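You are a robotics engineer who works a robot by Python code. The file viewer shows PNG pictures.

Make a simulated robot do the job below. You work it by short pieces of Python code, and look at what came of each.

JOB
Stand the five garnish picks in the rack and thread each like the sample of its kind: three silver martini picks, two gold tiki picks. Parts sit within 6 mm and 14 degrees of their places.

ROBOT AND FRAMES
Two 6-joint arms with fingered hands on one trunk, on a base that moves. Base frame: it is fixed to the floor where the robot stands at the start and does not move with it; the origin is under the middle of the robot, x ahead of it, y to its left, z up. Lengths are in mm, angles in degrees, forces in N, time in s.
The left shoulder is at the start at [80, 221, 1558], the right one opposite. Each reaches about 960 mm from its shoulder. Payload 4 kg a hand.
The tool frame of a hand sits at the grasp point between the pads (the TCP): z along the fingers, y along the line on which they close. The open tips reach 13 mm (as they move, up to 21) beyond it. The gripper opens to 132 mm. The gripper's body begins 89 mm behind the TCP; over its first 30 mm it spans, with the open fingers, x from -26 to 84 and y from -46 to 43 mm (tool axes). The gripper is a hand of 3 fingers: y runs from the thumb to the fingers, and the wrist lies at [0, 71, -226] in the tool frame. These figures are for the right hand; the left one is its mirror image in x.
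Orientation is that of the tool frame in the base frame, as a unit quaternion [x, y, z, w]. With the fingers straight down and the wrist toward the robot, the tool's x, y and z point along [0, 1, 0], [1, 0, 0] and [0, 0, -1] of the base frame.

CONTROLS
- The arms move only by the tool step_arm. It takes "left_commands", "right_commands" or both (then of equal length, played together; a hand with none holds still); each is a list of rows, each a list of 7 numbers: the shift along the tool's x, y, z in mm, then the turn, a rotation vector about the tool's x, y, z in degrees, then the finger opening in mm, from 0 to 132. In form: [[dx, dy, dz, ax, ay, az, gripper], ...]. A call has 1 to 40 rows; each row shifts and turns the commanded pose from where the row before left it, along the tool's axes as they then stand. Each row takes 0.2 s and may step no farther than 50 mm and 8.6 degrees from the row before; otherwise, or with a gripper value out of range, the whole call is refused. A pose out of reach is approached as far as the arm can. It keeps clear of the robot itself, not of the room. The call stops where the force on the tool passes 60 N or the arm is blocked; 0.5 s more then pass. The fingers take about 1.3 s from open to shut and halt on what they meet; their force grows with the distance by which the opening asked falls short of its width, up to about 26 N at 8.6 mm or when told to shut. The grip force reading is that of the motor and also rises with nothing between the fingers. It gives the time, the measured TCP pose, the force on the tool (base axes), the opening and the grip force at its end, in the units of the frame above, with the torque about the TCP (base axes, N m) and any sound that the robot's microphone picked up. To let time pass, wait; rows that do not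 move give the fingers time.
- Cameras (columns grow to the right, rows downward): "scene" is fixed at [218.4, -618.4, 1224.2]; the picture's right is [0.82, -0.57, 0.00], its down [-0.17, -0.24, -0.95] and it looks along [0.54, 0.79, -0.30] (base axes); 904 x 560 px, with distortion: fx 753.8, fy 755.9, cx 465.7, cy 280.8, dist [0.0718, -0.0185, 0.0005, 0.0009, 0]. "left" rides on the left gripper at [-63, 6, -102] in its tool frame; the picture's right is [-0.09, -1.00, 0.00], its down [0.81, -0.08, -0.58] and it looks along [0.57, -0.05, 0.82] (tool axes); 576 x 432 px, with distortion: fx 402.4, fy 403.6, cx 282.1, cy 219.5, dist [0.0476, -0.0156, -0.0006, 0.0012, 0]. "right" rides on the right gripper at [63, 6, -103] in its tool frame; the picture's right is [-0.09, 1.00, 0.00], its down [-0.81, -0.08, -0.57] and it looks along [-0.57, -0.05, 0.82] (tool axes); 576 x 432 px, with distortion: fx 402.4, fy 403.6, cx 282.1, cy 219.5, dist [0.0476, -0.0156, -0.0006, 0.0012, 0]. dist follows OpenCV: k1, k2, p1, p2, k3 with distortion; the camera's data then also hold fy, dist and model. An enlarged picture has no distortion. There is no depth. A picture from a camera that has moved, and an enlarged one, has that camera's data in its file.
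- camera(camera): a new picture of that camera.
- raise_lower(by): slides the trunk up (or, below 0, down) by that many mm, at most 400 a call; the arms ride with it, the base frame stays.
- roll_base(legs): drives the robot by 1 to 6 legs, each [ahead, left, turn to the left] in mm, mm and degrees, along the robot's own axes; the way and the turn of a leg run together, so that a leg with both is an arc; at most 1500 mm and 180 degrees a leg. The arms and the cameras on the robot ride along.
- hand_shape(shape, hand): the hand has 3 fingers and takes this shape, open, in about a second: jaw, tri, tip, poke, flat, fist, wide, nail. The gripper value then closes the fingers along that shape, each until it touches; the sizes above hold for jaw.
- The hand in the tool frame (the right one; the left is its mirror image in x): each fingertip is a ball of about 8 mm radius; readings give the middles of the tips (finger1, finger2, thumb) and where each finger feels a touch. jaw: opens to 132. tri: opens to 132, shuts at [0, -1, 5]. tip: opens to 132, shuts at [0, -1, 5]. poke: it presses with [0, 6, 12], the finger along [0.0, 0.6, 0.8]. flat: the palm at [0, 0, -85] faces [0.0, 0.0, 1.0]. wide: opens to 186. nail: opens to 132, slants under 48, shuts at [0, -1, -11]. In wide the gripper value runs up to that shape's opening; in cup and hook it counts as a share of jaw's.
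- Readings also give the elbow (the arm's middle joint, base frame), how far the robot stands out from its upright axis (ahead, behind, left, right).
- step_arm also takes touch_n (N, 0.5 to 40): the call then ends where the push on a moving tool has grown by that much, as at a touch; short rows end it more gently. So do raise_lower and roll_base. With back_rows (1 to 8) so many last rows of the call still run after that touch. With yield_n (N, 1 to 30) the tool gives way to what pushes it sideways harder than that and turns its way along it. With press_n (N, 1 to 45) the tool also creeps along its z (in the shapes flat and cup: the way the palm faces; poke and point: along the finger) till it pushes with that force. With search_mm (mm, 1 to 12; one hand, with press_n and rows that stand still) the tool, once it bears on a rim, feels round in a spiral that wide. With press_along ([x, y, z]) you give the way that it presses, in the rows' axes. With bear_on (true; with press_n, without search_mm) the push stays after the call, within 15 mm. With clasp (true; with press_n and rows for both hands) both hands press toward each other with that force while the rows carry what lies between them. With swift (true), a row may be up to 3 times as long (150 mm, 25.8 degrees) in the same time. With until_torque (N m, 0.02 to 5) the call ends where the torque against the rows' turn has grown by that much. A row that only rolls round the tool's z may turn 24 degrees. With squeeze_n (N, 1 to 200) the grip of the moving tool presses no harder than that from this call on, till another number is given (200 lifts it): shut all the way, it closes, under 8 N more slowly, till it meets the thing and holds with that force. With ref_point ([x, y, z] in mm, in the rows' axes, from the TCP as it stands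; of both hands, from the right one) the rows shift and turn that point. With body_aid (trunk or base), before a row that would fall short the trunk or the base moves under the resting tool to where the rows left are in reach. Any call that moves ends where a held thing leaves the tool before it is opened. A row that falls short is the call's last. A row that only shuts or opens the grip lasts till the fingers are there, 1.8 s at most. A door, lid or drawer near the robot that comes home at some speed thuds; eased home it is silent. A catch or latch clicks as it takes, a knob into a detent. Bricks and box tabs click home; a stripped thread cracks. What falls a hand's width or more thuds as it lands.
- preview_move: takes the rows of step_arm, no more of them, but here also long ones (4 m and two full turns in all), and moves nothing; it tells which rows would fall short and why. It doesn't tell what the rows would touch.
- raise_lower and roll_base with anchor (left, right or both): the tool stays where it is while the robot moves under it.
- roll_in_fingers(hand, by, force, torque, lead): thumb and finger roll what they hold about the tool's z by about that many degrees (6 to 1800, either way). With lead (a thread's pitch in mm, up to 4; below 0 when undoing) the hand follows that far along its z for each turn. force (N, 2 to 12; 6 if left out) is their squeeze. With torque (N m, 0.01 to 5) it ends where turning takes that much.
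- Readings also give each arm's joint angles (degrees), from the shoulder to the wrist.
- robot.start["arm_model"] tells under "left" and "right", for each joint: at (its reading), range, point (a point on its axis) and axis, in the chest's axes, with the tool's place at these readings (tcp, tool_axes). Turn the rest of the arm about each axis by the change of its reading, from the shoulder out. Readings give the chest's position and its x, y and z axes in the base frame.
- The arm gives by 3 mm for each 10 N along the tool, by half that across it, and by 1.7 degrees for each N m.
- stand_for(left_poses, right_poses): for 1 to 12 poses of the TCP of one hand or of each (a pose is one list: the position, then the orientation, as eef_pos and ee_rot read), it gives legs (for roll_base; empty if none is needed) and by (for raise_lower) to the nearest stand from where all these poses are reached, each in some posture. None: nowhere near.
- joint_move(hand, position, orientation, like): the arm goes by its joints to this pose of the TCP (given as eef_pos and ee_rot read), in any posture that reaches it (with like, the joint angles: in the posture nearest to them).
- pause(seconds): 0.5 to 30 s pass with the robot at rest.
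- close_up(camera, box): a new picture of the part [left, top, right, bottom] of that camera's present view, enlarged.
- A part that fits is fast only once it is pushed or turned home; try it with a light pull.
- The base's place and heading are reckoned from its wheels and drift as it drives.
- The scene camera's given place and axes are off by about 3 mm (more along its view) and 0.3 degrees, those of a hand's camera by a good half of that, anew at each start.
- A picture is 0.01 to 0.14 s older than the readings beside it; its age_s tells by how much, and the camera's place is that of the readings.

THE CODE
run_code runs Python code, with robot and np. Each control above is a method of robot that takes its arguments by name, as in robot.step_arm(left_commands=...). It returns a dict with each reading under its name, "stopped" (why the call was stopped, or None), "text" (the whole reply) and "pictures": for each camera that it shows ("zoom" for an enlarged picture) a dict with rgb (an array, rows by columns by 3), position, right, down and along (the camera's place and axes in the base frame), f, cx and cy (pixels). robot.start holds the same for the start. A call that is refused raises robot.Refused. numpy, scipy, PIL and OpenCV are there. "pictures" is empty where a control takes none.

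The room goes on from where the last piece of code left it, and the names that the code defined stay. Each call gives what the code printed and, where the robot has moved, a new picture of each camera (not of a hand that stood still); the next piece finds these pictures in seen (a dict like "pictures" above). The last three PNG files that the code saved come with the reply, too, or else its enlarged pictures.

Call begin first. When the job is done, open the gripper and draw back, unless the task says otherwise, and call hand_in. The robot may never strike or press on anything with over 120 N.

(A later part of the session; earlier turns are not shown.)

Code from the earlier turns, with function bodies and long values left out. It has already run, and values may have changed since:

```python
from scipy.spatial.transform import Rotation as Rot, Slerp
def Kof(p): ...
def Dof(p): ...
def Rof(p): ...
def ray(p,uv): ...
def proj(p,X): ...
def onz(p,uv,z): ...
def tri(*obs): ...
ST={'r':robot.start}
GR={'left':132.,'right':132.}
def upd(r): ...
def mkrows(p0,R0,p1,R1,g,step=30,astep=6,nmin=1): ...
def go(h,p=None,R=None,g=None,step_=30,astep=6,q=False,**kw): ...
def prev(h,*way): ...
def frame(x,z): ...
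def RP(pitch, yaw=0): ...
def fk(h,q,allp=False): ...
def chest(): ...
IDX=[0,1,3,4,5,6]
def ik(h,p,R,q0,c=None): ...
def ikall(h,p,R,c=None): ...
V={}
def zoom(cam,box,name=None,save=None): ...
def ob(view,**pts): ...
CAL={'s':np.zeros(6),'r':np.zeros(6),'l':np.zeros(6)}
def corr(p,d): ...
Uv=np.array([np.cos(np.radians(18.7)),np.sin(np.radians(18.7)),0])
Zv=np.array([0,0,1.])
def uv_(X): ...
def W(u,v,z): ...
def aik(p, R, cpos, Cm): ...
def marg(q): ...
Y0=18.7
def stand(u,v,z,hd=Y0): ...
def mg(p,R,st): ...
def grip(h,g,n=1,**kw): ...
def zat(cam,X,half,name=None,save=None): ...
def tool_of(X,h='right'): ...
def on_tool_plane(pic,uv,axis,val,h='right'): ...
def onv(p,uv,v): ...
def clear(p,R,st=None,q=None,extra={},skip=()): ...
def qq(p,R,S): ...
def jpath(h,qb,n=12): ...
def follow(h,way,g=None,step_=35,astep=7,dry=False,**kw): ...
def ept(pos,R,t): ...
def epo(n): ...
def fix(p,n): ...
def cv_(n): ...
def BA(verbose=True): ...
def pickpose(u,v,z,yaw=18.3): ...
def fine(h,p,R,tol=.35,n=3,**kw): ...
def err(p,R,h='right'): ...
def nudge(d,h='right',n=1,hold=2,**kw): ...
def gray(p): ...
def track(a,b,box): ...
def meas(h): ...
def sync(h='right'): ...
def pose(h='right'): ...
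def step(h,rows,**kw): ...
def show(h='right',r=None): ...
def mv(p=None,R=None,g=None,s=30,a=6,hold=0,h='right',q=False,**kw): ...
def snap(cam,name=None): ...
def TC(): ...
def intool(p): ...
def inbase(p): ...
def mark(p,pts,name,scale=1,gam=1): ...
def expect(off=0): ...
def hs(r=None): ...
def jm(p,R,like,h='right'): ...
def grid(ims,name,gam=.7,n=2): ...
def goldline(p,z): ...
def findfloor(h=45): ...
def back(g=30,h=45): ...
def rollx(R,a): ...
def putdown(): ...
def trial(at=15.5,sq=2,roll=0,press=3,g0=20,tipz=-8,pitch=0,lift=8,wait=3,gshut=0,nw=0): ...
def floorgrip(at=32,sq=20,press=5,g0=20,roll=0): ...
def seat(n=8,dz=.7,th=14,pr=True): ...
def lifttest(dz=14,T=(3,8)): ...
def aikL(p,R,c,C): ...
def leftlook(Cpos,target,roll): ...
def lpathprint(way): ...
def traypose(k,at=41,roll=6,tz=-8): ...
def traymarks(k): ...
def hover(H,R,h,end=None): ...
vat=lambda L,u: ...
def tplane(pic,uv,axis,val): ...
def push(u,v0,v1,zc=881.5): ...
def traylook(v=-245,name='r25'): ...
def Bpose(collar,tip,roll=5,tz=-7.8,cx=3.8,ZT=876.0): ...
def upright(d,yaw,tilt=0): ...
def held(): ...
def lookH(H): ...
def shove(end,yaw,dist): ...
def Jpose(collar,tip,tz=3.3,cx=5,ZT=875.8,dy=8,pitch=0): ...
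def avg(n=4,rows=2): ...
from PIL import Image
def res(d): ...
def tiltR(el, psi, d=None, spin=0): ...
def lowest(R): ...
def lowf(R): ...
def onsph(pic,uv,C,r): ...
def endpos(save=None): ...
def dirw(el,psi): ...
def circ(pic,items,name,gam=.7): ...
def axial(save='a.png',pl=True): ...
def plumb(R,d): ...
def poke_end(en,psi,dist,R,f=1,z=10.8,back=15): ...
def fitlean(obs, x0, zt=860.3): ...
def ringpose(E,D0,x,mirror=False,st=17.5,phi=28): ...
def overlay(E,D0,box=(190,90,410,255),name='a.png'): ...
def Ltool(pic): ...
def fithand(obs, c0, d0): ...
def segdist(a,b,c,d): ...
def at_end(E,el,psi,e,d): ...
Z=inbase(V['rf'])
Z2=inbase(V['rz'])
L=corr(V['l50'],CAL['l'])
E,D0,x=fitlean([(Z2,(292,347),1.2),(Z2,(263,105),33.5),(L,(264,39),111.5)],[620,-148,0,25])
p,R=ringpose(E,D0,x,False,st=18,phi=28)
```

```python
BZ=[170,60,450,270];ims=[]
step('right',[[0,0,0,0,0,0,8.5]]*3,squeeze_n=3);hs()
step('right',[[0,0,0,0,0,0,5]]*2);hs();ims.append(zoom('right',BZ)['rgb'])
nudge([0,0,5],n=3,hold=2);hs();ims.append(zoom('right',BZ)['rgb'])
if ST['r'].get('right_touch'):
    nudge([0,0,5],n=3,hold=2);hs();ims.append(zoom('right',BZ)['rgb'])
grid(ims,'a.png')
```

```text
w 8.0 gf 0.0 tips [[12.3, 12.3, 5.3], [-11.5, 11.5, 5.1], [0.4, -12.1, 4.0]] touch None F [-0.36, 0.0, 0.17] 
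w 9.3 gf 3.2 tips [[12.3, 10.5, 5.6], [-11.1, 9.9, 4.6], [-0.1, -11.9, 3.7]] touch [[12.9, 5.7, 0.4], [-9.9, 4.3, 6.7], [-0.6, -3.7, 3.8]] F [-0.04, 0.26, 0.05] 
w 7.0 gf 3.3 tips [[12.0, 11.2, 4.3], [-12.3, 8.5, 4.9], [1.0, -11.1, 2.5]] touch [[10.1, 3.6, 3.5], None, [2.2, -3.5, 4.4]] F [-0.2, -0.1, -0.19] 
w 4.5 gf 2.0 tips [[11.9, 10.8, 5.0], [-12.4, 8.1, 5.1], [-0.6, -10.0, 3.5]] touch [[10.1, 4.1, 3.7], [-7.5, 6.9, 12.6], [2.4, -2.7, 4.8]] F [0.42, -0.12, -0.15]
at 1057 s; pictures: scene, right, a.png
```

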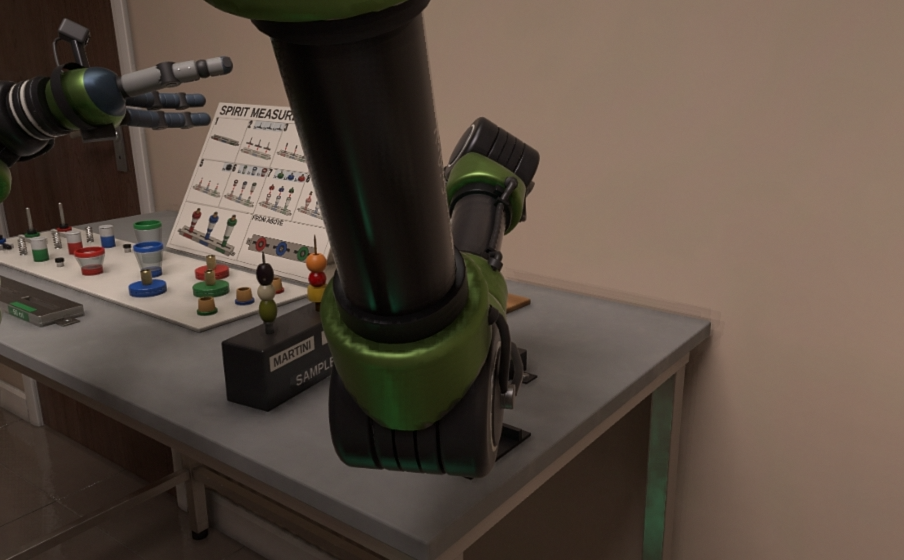

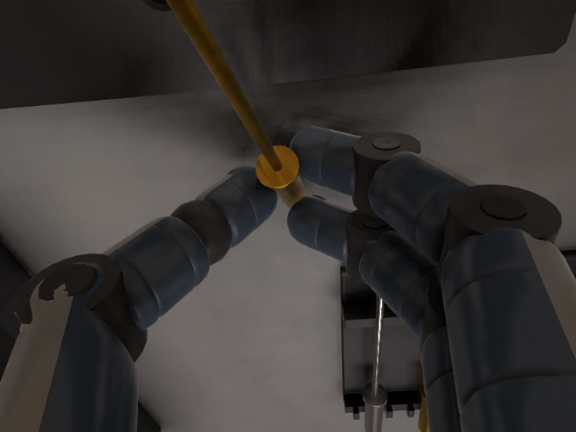

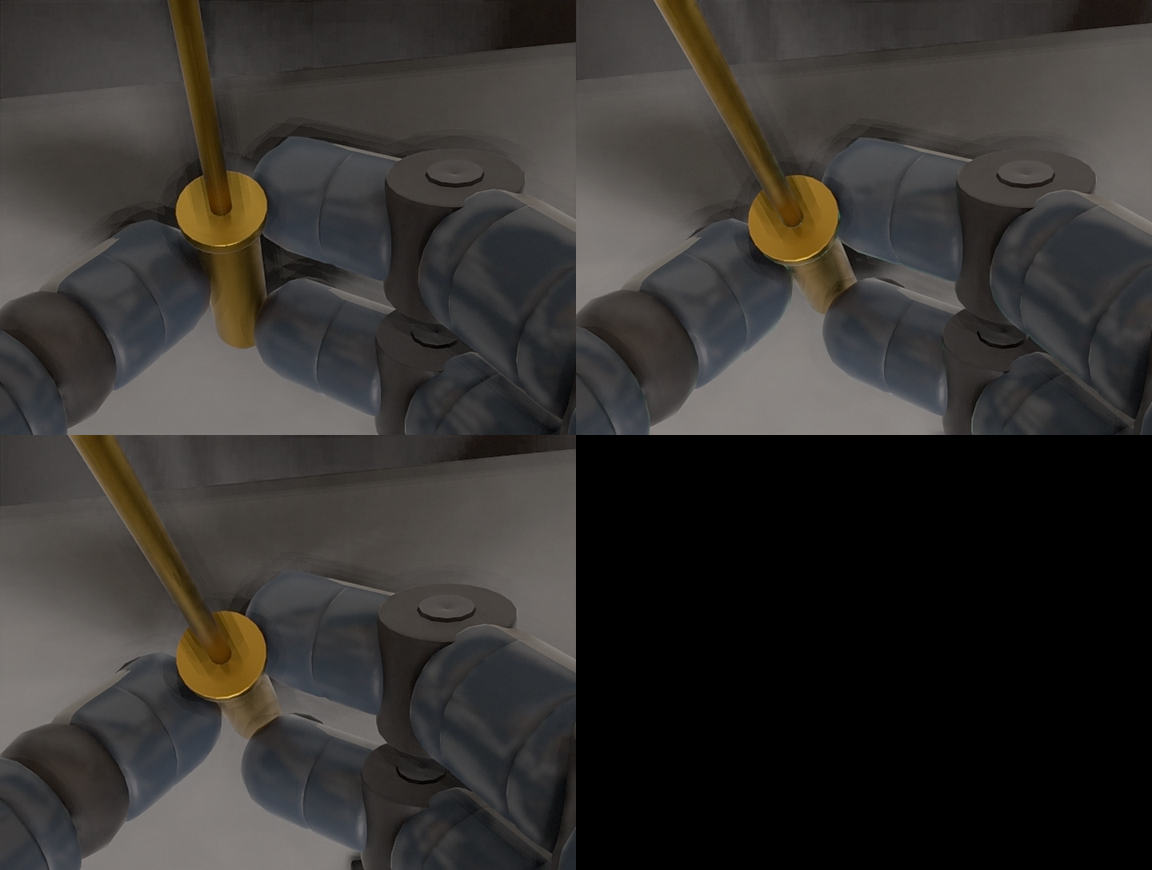

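```python
ims=[]
step('right',[[0,0,0,0,0,0,0]]*5,squeeze_n=5);hs();ims.append(zoom('right',BZ)['rgb'])
step('right',[[0,0,0,0,0,0,0]]*5,squeeze_n=8);hs();ims.append(zoom('right',BZ,'rz')['rgb'])
grid(ims,'a.png');snap('right','rf');Image.fromarray(V['rf']['rgb']).save('c.png');zat('left',W(665,-145,915),70,'l50','b.png');
```

```text
w 3.5 gf 2.8 tips [[11.9, 9.7, 5.5], [-11.3, 4.6, 3.9], [-0.6, -10.0, 3.5]] touch [[8.9, 3.7, 4.0], None, [3.3, -2.6, 5.3]] F [-0.09, 0.0, 0.0] 
w 3.8 gf 3.5 tips [[11.9, 9.7, 5.5], [-11.9, 5.8, 4.4], [-0.6, -10.0, 3.5]] touch [[9.5, 5.0, 4.5], None, [3.3, -3.2, 5.3]] F [-0.06, -0.14, -0.18]
at 1060 s; pictures: scene, a.png, c.png, b.png
```

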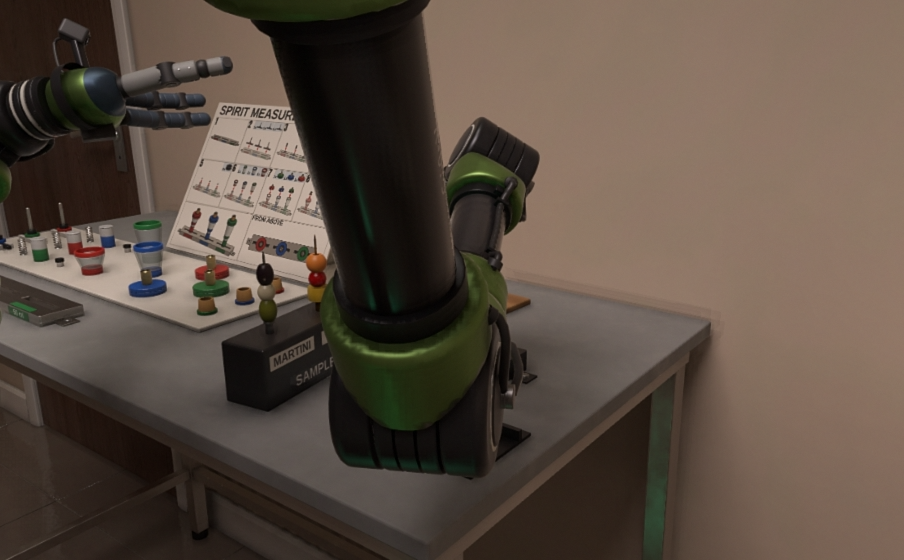

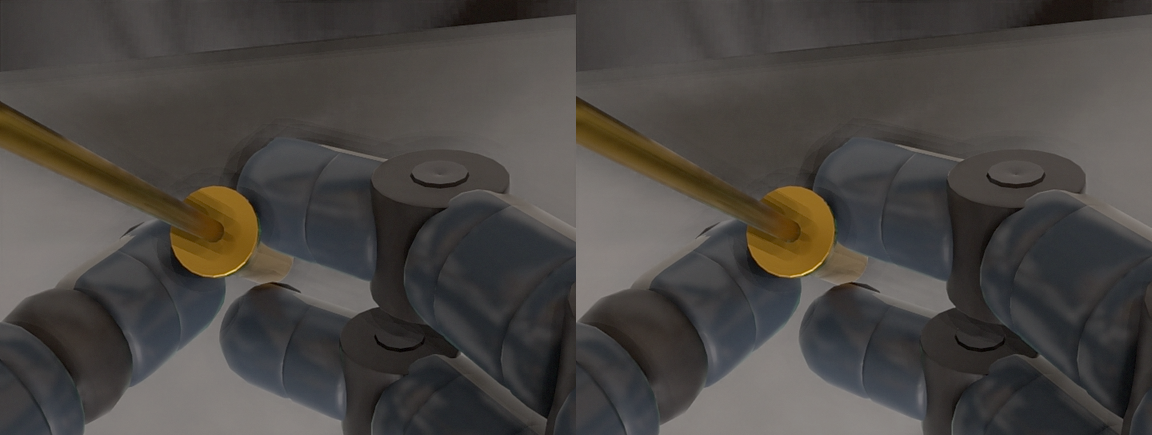

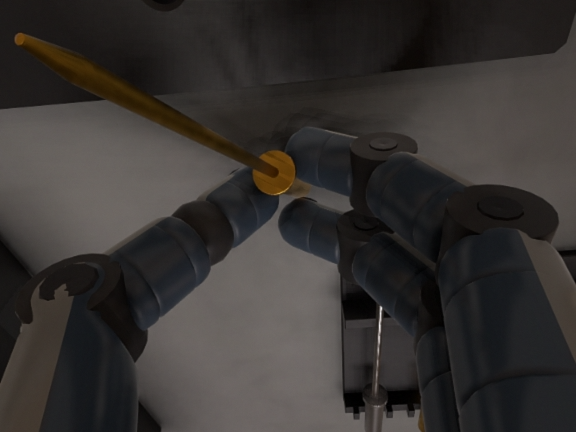

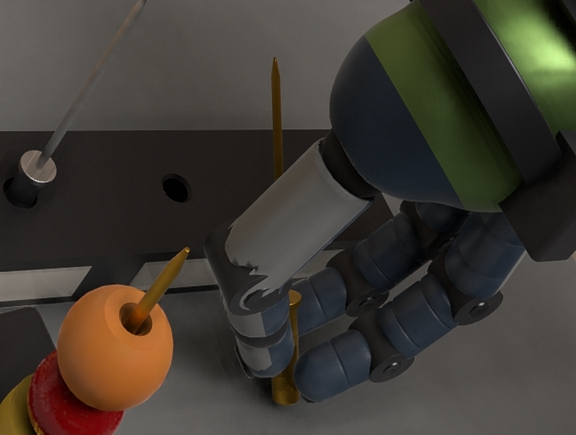

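```python
Lt=Ltool(V['l50']);T=intool(V['rz']);T2=intool(V['rf']);P,R=pose()
C,D=fithand([(Lt,(275,57),111.5,.5),(Lt,(286,396),1,.5),(T,(214,230),33.5,1),(T2,(20,39),111.5,1)],[10,0,-5],[.6,-.2,-.8])
a=V['rz']['rgb'];nudge([0,0,5],n=3,hold=2);upd(robot.pause(seconds=3));hs()
grid([a,zoom('right',BZ,'rz')['rgb']],'a.png');snap('right','rf');
```

```text
collar [12.65 -0.91 -5.91] d [ 0.6  -0.19 -0.78] end [-7.3   5.42 20.25] res 0.46 end uvz [ 631.75 -154.56  866.75] el 50.13233007456832
w 3.8 gf 3.5 tips [[11.9, 9.7, 5.5], [-11.9, 5.8, 4.4], [-0.6, -10.0, 3.5]] touch [[8.7, 4.4, 3.8], None, [3.3, -3.2, 5.3]] F [0.31, -0.19, -0.23]
at 1064 s; pictures: scene, right, a.png
```

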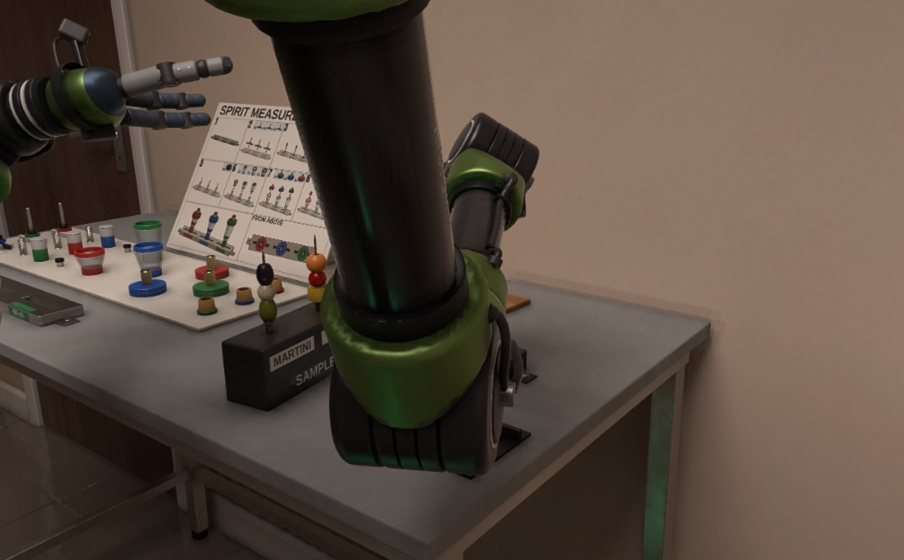

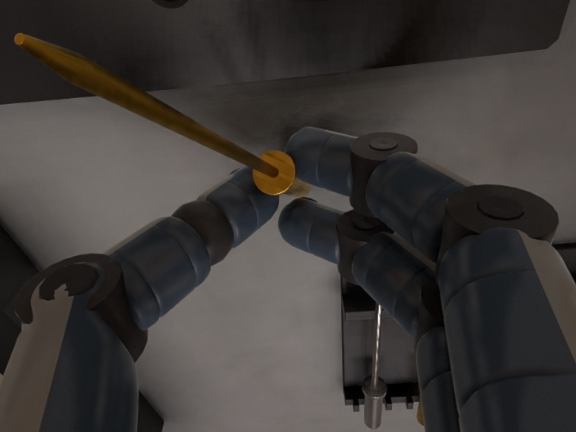

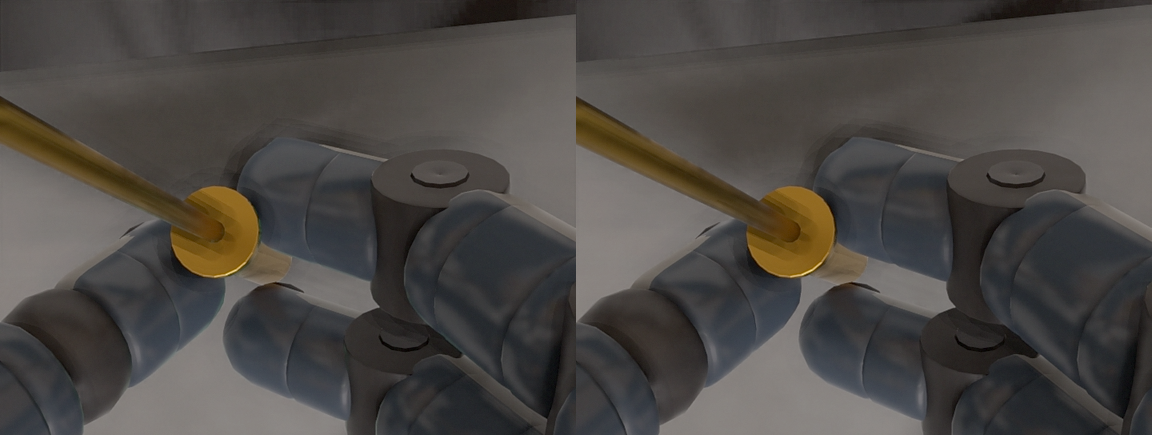

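```python
en=C-33.5*D;R=RP(0,Y0-30);S=chest();H=W(697.8,-129.2,885.4)
way=[(W(640,-150,918),RP(0,Y0-10)),(H+[0,0,14]-R@en,R)]
for p,R_ in way+[(H-R@en,R),(H+[0,0,20],R)]:
    s=aik(p,R_,*S);print(np.round(uv_(p)),np.round(s[0][IDX]),clear(p,R_,S,s[0],skip=('rack',)))
follow('right',way,step_=7,astep=2.5);nudge([0,0,0]);hs()
snap('right','rf');zoom('right',[170,40,450,250],'rz','a.png');zat('left',W(710,-130,925),65,'l50','b.png');
```

```text
[ 640. -150.  918.] [-27.  21.  97.  30. -91. 136.] (39, 'pick3', 7)
[ 707. -128.  920.] [-27.  29.  85.  20. -79. 151.] (14, 'pick3', 7)
[ 707. -128.  906.] [-27.  28.  84.  20. -77. 150.] (14, 'pick3', 7)
[ 698. -129.  905.] [-28.  27.  86.  20. -78. 151.] (8, 'pick3', 7)
t 1067.4 uvz [ 706.27 -128.82  919.39] read- [-0.85 -1.   -0.39] 0.2deg F [1.3, 0.8, -0.6] w 3.8 gf 3.5 J [-27.  28.  86.  20. -79. 151.]  []
w 3.8 gf 3.7 tips [[11.9, 9.7, 5.5], [-11.9, 5.8, 4.4], [-0.6, -10.0, 3.5]] touch [[8.9, 4.1, 3.0], None, [2.5, -3.1, 4.9]] F [-0.19, 0.41, -0.18]
at 1068 s; pictures: scene, right, a.png, b.png
```

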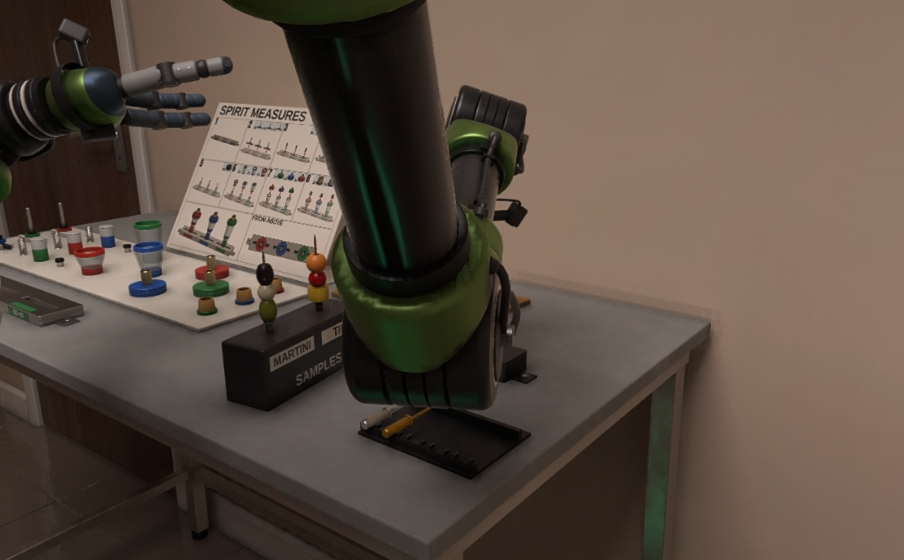

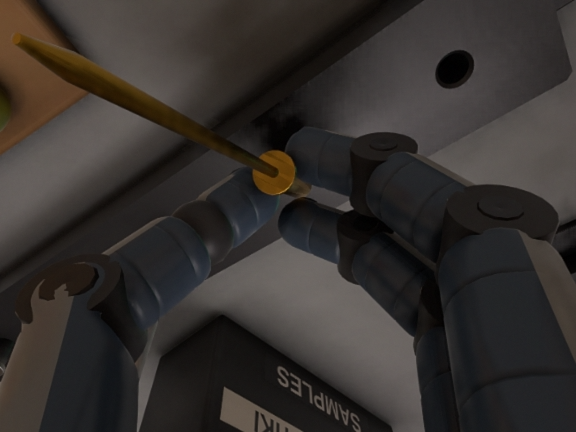

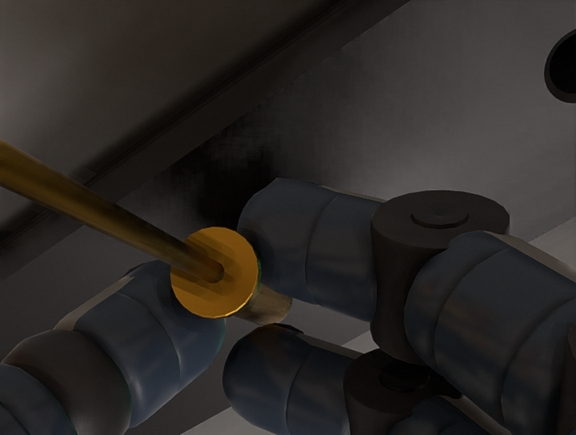

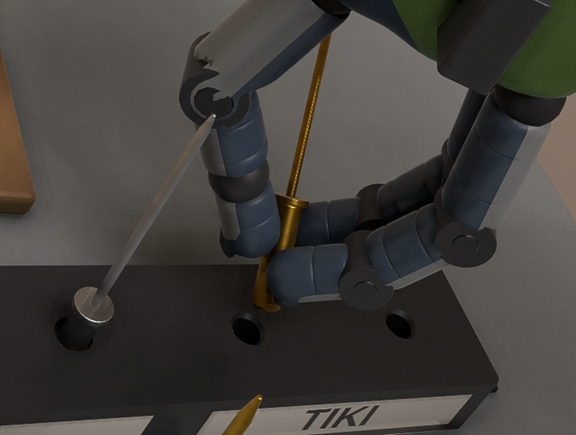

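```python
P,R=pose();Lt=Ltool(V['l50']);T=intool(V['rz']);T2=intool(V['rf'])
C,D=fithand([(Lt,(267,302),1,.5),(Lt,(293,200),33.5,.5),(T,(214,271),33.5,1),(T2,(18,39),111.5,1)],C,D)
h5=onz(inbase(V['rf']),(455,69),885.4);L=corr(V['l50'],CAL['l'])
print('H5',uv_(h5),'left H4,H5',uv_(onz(L,(248,328),885.4)),uv_(onz(L,(400,324),885.4)),'end by left',uv_(onz(L,(267,302),(P+R@(C-32.5*D))[2])))
H=h5+W(.5,60,0);en=C-33.5*D
def dip(H,R,C,D,depth=1.5):
    en=C-33.5*D;Dw=R@D;hh=np.array([*Dw[:2],0]);hh/=np.linalg.norm(hh)
    mv(H+[0,0,4]+hh*1.0-R@en,R,s=2.5,hold=2,touch_n=1.5,q=True)
    a=zat('left',H+[0,0,8],25)['rgb']
    r=mv(H+[0,0,-depth]-hh*.5-R@en,R,s=1,hold=2,touch_n=1.5);hs()
    return [a,zat('left',H+[0,0,8],25)['rgb']]
ims=dip(H,R,C,D);grid(ims,'a.png',gam=.55);snap('right','rf');
```

```text
collar [12.76 -0.98 -5.6 ] d [ 0.59 -0.19 -0.78] end [-7.15  5.51 20.55] res 0.42 end uvz [ 697.3  -130.    898.84] el 51.238443975121264
H5 [ 697.03 -190.69  885.4 ] left H4,H5 [ 699.6  -131.71  885.4 ] [ 699.1  -192.09  885.4 ] end by left [ 698.5  -130.65  899.62]
t 1071.2 uvz [ 707.07 -128.69  904.7 ] read- [0. 0. 0.] 0.0deg F [0.4, 0.9, 0.3] w 1.7 gf 6.0 J [-27.  27.  85.  20. -78. 150.] STOP stopped in row 7 (right hand): the force on the tool changed by as much as was asked; the commanded pose now lies on the row's line, as far along as the tool got []
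w 1.7 gf 6.0 tips [[11.9, 9.7, 5.5], [-11.5, 4.4, 4.3], [0.2, -8.3, 4.1]] touch [[9.2, 4.4, 3.5], None, [2.4, -3.4, 4.8]] F None stopped in row 7 (right hand): the force on the tool changed by as much as was asked; the commanded pose now lies on the row's line, as far along as the tool got
at 1071 s; pictures: scene, right, a.png
```

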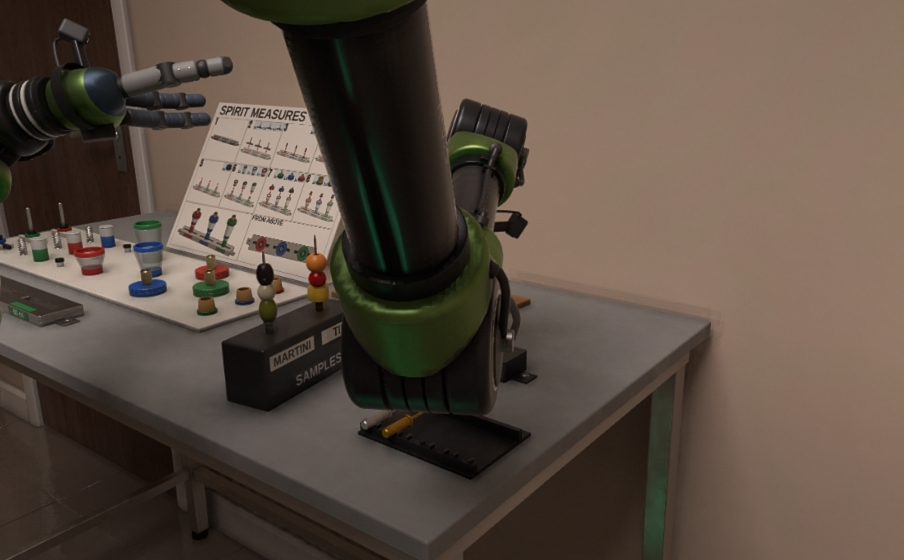

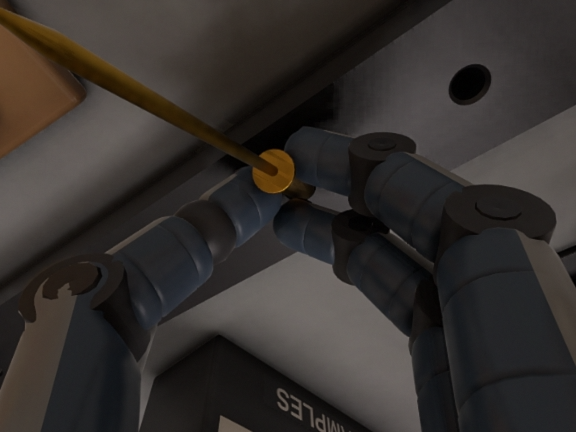

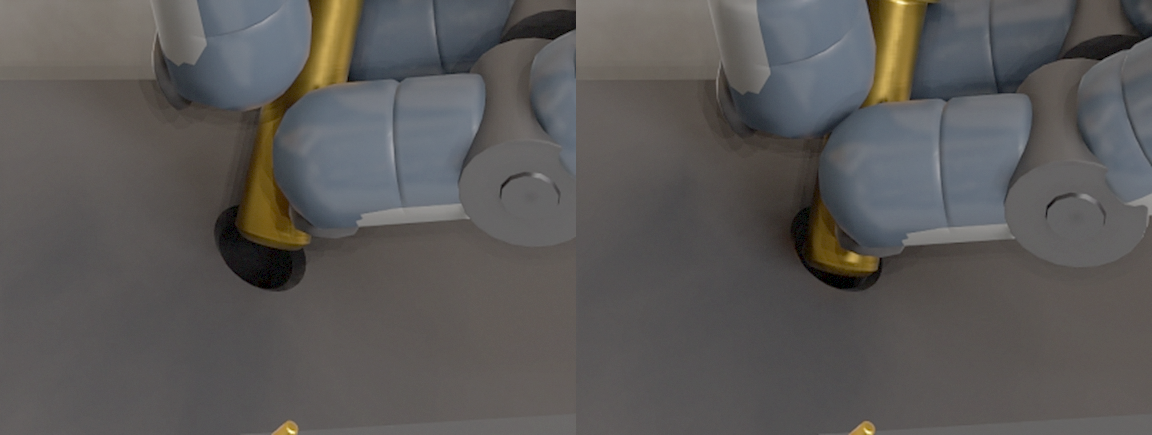

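```python
step('right',[[0,0,0,0,0,0,3.2]]*3);hs()
t=ST['r']['right_touch'];Q=np.array([5.8,.8,4.3]);P,R=pose()
E0=H+[0,0,-1.3];rv=P+R@Q-E0;rad=np.linalg.norm(rv);hh=np.array([*rv[:2],0]);hh/=np.linalg.norm(hh);e0=np.degrees(np.arcsin(rv[2]/rad));print(rad,e0)
def arcpos(el,dr=0): return E0+(rad+dr)*(hh*np.cos(np.radians(el))+Zv*np.sin(np.radians(el)))-R@Q
ims=[]
for el,dr in ((58,-.7),(69,-1.2),(80,-1.6)):
    r=mv(arcpos(el,dr),R,s=1,hold=2,touch_n=2.5);hs();ims.append(zat('left',H+[0,0,18],32)['rgb'])
    if r['stopped']: break
ims.append(zoom('right',BZ,'rz')['rgb']);grid(ims,'a.png',gam=.55);snap('right','rf');
```

```text
w 3.1 gf 0.1 tips [[12.2, 10.8, 4.8], [-11.8, 4.6, 4.2], [0.2, -9.8, 4.2]] touch [[9.0, 3.2, 3.8], None, [3.2, -3.3, 4.8]] F [0.16, 0.03, 0.05] 
21.624056841384224 48.81720011454947
t 1074.0 uvz [ 704.15 -128.29  906.25] read- [1.24 0.28 0.45] 0.0deg F [0.54, -0.07, -0.19] w 3.1 gf 0.0 J [-27.  27.  86.  20. -78. 151.]  []
w 3.1 gf 0.0 tips [[12.4, 10.0, 5.4], [-11.8, 4.6, 4.2], [-0.3, -10.4, 3.3]] touch [[7.7, 4.6, 3.9], None, [3.9, -3.0, 4.6]] F [0.54, -0.07, -0.19] 
t 1075.8 uvz [ 700.24 -128.08  907.61] read- [ 0.31 -0.83  0.69] 0.0deg F [0.97, 0.35, 1.02] w 3.1 gf 0.1 J [-28.  27.  87.  20. -78. 151.]  []
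w 3.1 gf 0.1 tips [[12.4, 10.0, 5.4], [-11.8, 4.6, 4.2], [0.3, -10.6, 4.6]] touch [[7.9, 4.4, 4.2], None, [3.8, -3.2, 5.4]] F [0.97, 0.35, 1.02] 
t 1077.5 uvz [ 696.51 -127.66  908.35] read- [ 0.79 -0.88  1.15] 0.1deg F [0.44, 0.16, 0.88] w 4.0 gf 0.0 J [-28.  26.  88.  20. -79. 151.]  []
w 4.0 gf 0.0 tips [[11.6, 10.0, 4.2], [-11.8, 4.6, 4.2], [-0.4, -10.4, 2.5]] touch [[7.6, 3.7, 3.2], None, [4.2, -3.3, 4.8]] F [0.44, 0.16, 0.88]
at 1078 s; pictures: scene, right, a.png
```

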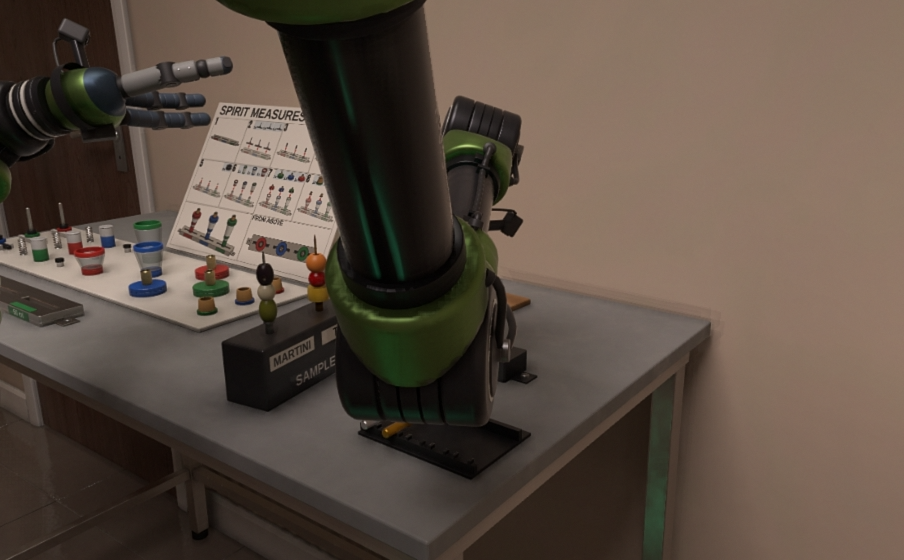

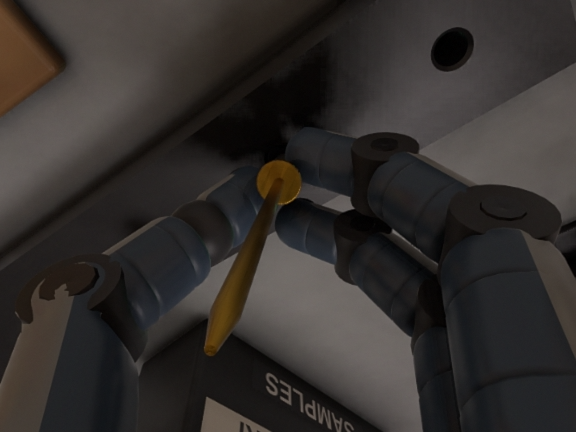

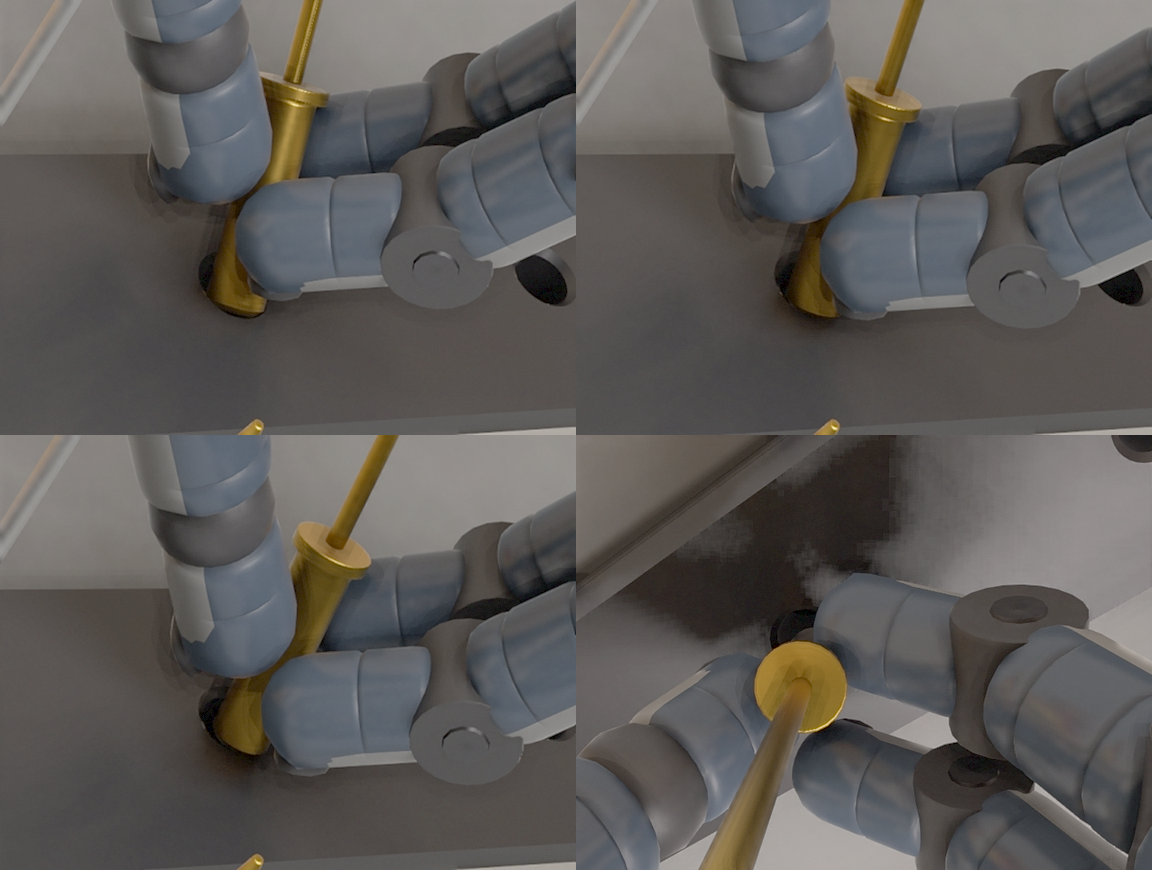

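```python
Lz=zat('left',H+[0,0,18],32,'l51','a.png');Lt=Ltool(V['l51']);T=intool(V['rz']);T2=intool(V['rf']);P,R=pose()
C,D=fithand([(Lt,(337,108),33.5,.5),(Lt,(385,3),None,.5),(T,(224,253),33.5,1),(T2,(211,350),111.5,1)],C,D)
print('D',uv_(R@D),'H',uv_(H),'axis at pinch',C+D*(4.3-C[2])/D[2]);print(proj(Lt,C-33.5*D),proj(Lt,R.T@(H-P)))
```

```text
collar [ 11.85   0.52 -10.37] d [ 0.36 -0.03 -0.93] end [-0.33  1.56 20.82] res 0.65 end uvz [ 695.39 -128.78  887.53] el 68.35945826794325
D [ 0.33 -0.16  0.93] H [ 697.53 -130.69  885.4 ] axis at pinch [6.12 1.01 4.3 ]
[233.78 298.3 ] [233.07 294.6 ]
at 1078 s; pictures: a.png
```

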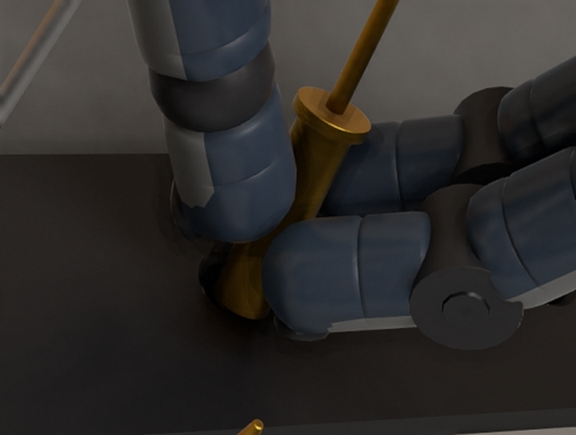

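```python
en=C-33.5*D;Ew=P+R@en
def partplumb(R,d,deg):
    a=R@d;ax=np.cross(a,Zv);return Rot.from_rotvec(ax/np.linalg.norm(ax)*np.radians(deg)).as_matrix()@R
Hc=W(697.7,-130.5,0)
R2=partplumb(R,D,12);Et=np.array([*Hc[:2],Ew[2]-1.0]);p=Et-R2@en
S=chest();s=aik(p,R2,*S);print(clear(p,R2,S,s[0],skip=('rack',)),[np.round(uv_(p+R2@np.array(t)),1) for t in ST['r']['right_fingertips']])
mv(Et+[0,0,.5]-R@en,R,s=1,hold=2,touch_n=2);ims=[zat('left',H+[0,0,18],32)['rgb']]
mv(p,R2,s=1,a=1.5,hold=2,touch_n=2);hs();ims.append(zat('left',H+[0,0,18],32,'l51')['rgb'])
ims.append(zoom('right',BZ,'rz')['rgb']);grid(ims,'a.png',gam=.55);snap('right','rf');
```

```text
(-3, 'pick3', 7) [array([ 700.6, -142.2,  905.1]), array([ 683.4, -126.1,  900.4]), array([ 700.2, -118.5,  904.7])]
t 1079.2 uvz [ 698.85 -129.6   907.89] read- [ 0.2  -1.23  0.21] 0.0deg F [-0.08, 0.12, -0.05] w 3.1 gf 0.1 J [-27.  26.  87.  20. -78. 151.]  []
t 1081.6 uvz [ 694.75 -127.53  907.11] read- [-0.8   0.01  0.59] 0.2deg F [0.28, 0.17, 0.25] w 4.2 gf 0.0 J [-32.  22.  93.   9. -73. 150.]  []
w 4.2 gf 0.0 tips [[12.7, 10.8, 5.3], [-11.8, 4.6, 4.2], [-0.3, -10.3, 2.2]] touch [[8.4, 5.3, 4.5], None, [3.4, -3.6, 4.5]] F [0.28, 0.17, 0.25]
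at 1082 s; pictures: scene, right, a.png
```

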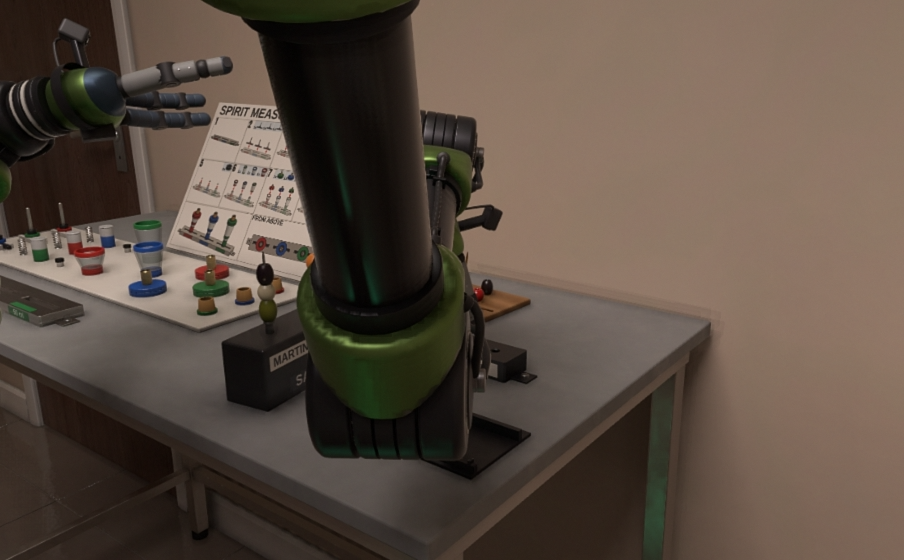

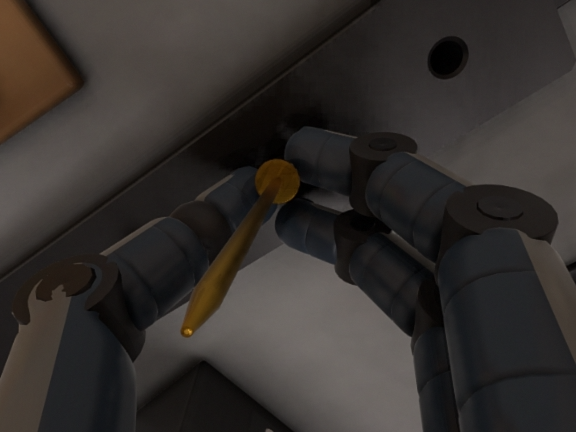

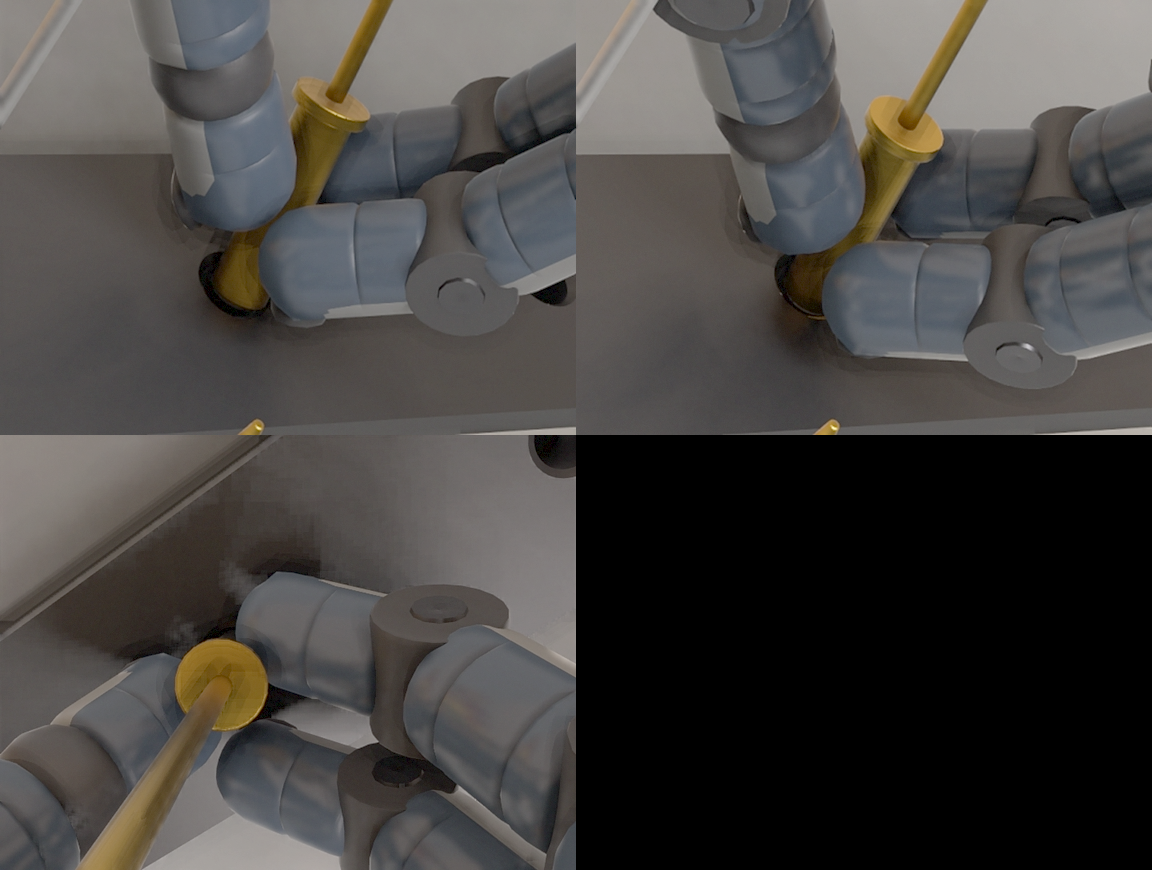

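```python
r=nudge([0,0,-2.5],n=3,hold=2,touch_n=2.5);hs();ims=[zat('left',H+[0,0,18],32)['rgb']]
P,R=pose();Dw=R@D;hh=np.array([*Dw[:2],0]);hh/=np.linalg.norm(hh)
r=nudge(-hh*2.5+[0,0,-1],n=3,hold=2,touch_n=2.5);hs();show();ims.append(zat('left',H+[0,0,18],32,'l51')['rgb'])
ims.append(zoom('right',BZ,'rz')['rgb']);grid(ims,'a.png',gam=.55);snap('right','rf');
```

```text
w 2.8 gf 0.0 tips [[12.7, 10.8, 5.3], [-11.8, 4.6, 4.2], [-0.1, -10.5, 3.1]] touch [[8.0, 4.2, 4.3], None, [3.9, -3.0, 4.6]] F [-0.07, 0.3, 0.32] 
w 2.8 gf 0.1 tips [[12.7, 10.8, 5.3], [-11.8, 4.6, 4.2], [-0.1, -10.5, 3.1]] touch [[8.7, 4.8, 3.2], None, [4.6, -3.0, 5.6]] F [0.45, 0.12, -0.32] 
t 1084.1 uvz [ 692.55 -126.25  903.79] read- [1.31 0.66 1.31] 0.2deg F [0.45, 0.12, -0.32] w 2.8 gf 0.1 J [-32.  22.  93.   9. -73. 150.]  []
at 1084 s; pictures: scene, right, a.png
```

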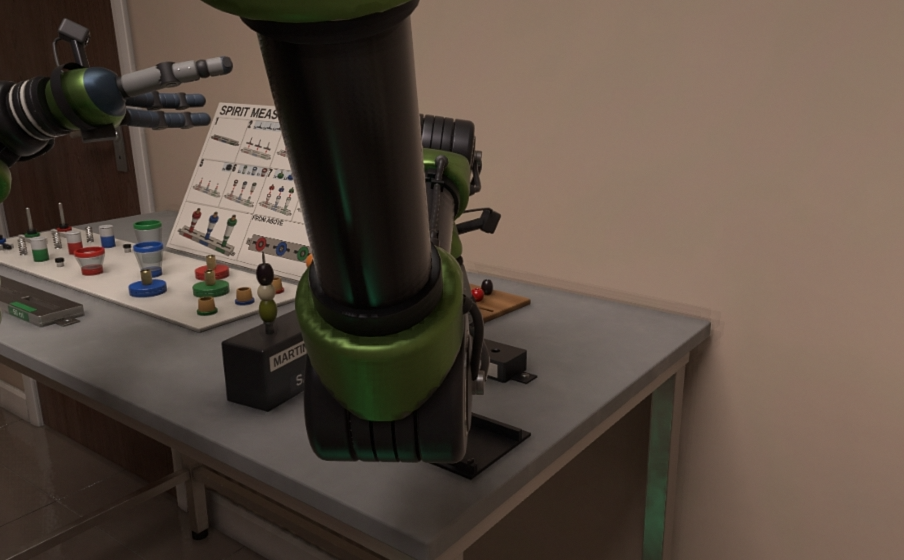

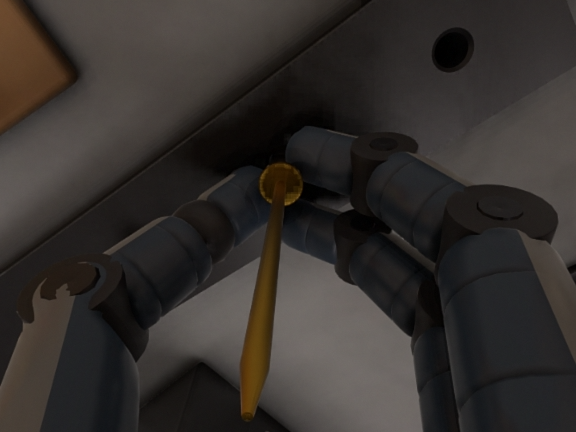

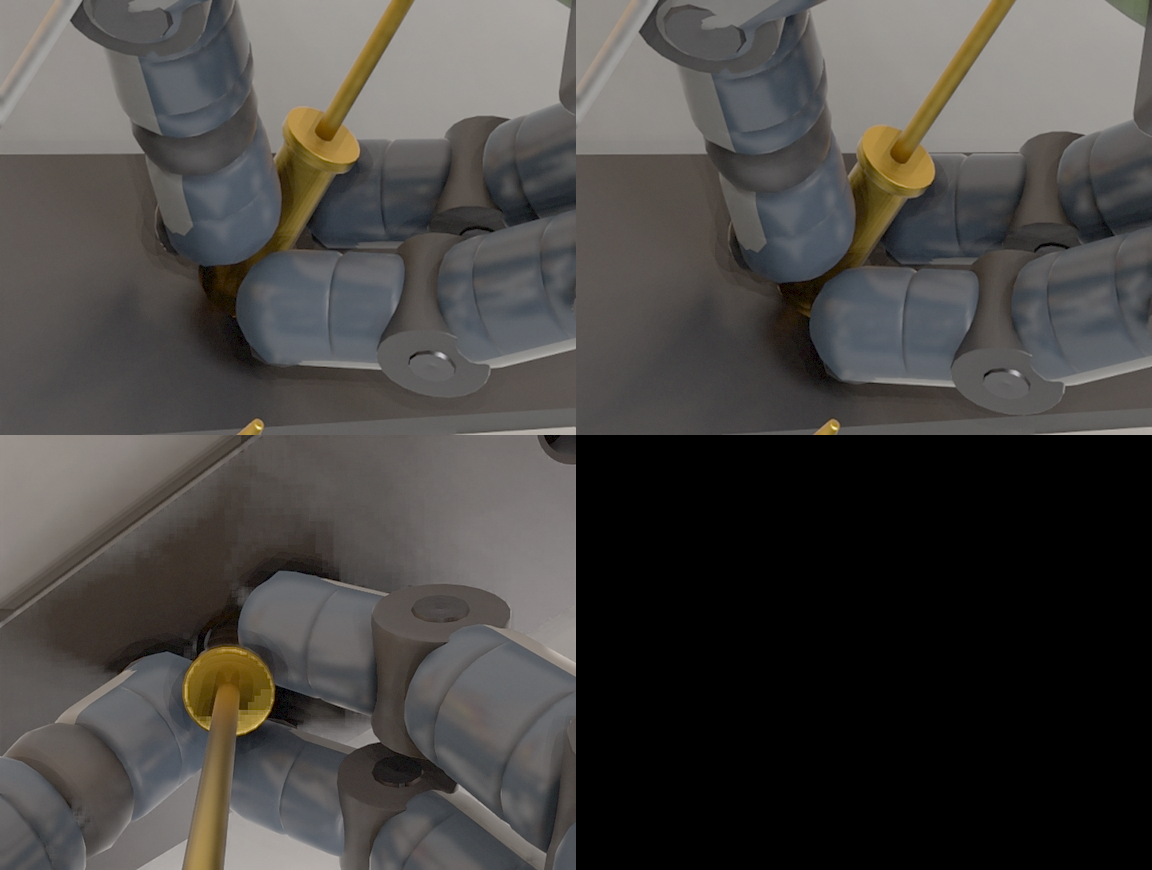

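```python
Lt=Ltool(V['l51']);T=intool(V['rz']);T2=intool(V['rf']);P,R=pose()
C,D=fithand([(Lt,(323,155),33.5,.5),(Lt,(424,3),None,.5),(T,(229,256),33.5,1),(T2,(248,416),111.5,1)],C,D)
print('D',uv_(R@D),'H',uv_(H))
```

```text
collar [11.08  0.65 -9.64] d [ 0.29 -0.01 -0.96] end [ 1.39  0.96 22.42] res 0.11 end uvz [ 697.37 -129.69  882.1 ] el 84.83311358836353
D [ 0.07 -0.05  1.  ] H [ 697.53 -130.69  885.4 ]
at 1084 s; pictures: none, as the robot has not moved
```

```python
r=nudge(-hh*1.0+[0,0,-.5],n=2,hold=2,touch_n=2.5);ims=[]
for g in (6.3,10,15):
    step('right',[[0,0,0,0,0,0,g]]*3);hs();ims.append(zat('left',H+[0,0,18],32)['rgb'])
ims.append(zat('left',H+[0,20,50],75)['rgb']);grid(ims,'a.png',gam=.55)
```

```text
w 6.0 gf 0.1 tips [[11.7, 11.1, 5.2], [-13.0, 6.3, 4.1], [-0.1, -11.1, 3.5]] touch [[8.8, 5.2, 2.9], None, [4.5, -3.5, 2.1]] F [0.12, 0.24, -0.05] 
w 10.7 gf 0.1 tips [[12.6, 12.8, 5.7], [-12.2, 12.8, 4.8], [-0.1, -13.6, 4.3]] touch None F [0.14, 0.15, -0.1] 
w 16.2 gf 0.1 tips [[11.5, 15.1, 5.0], [-12.0, 15.8, 5.9], [0.2, -17.2, 3.8]] touch None F [-0.14, 0.1, -0.01]
at 1089 s; pictures: scene, right, a.png
```

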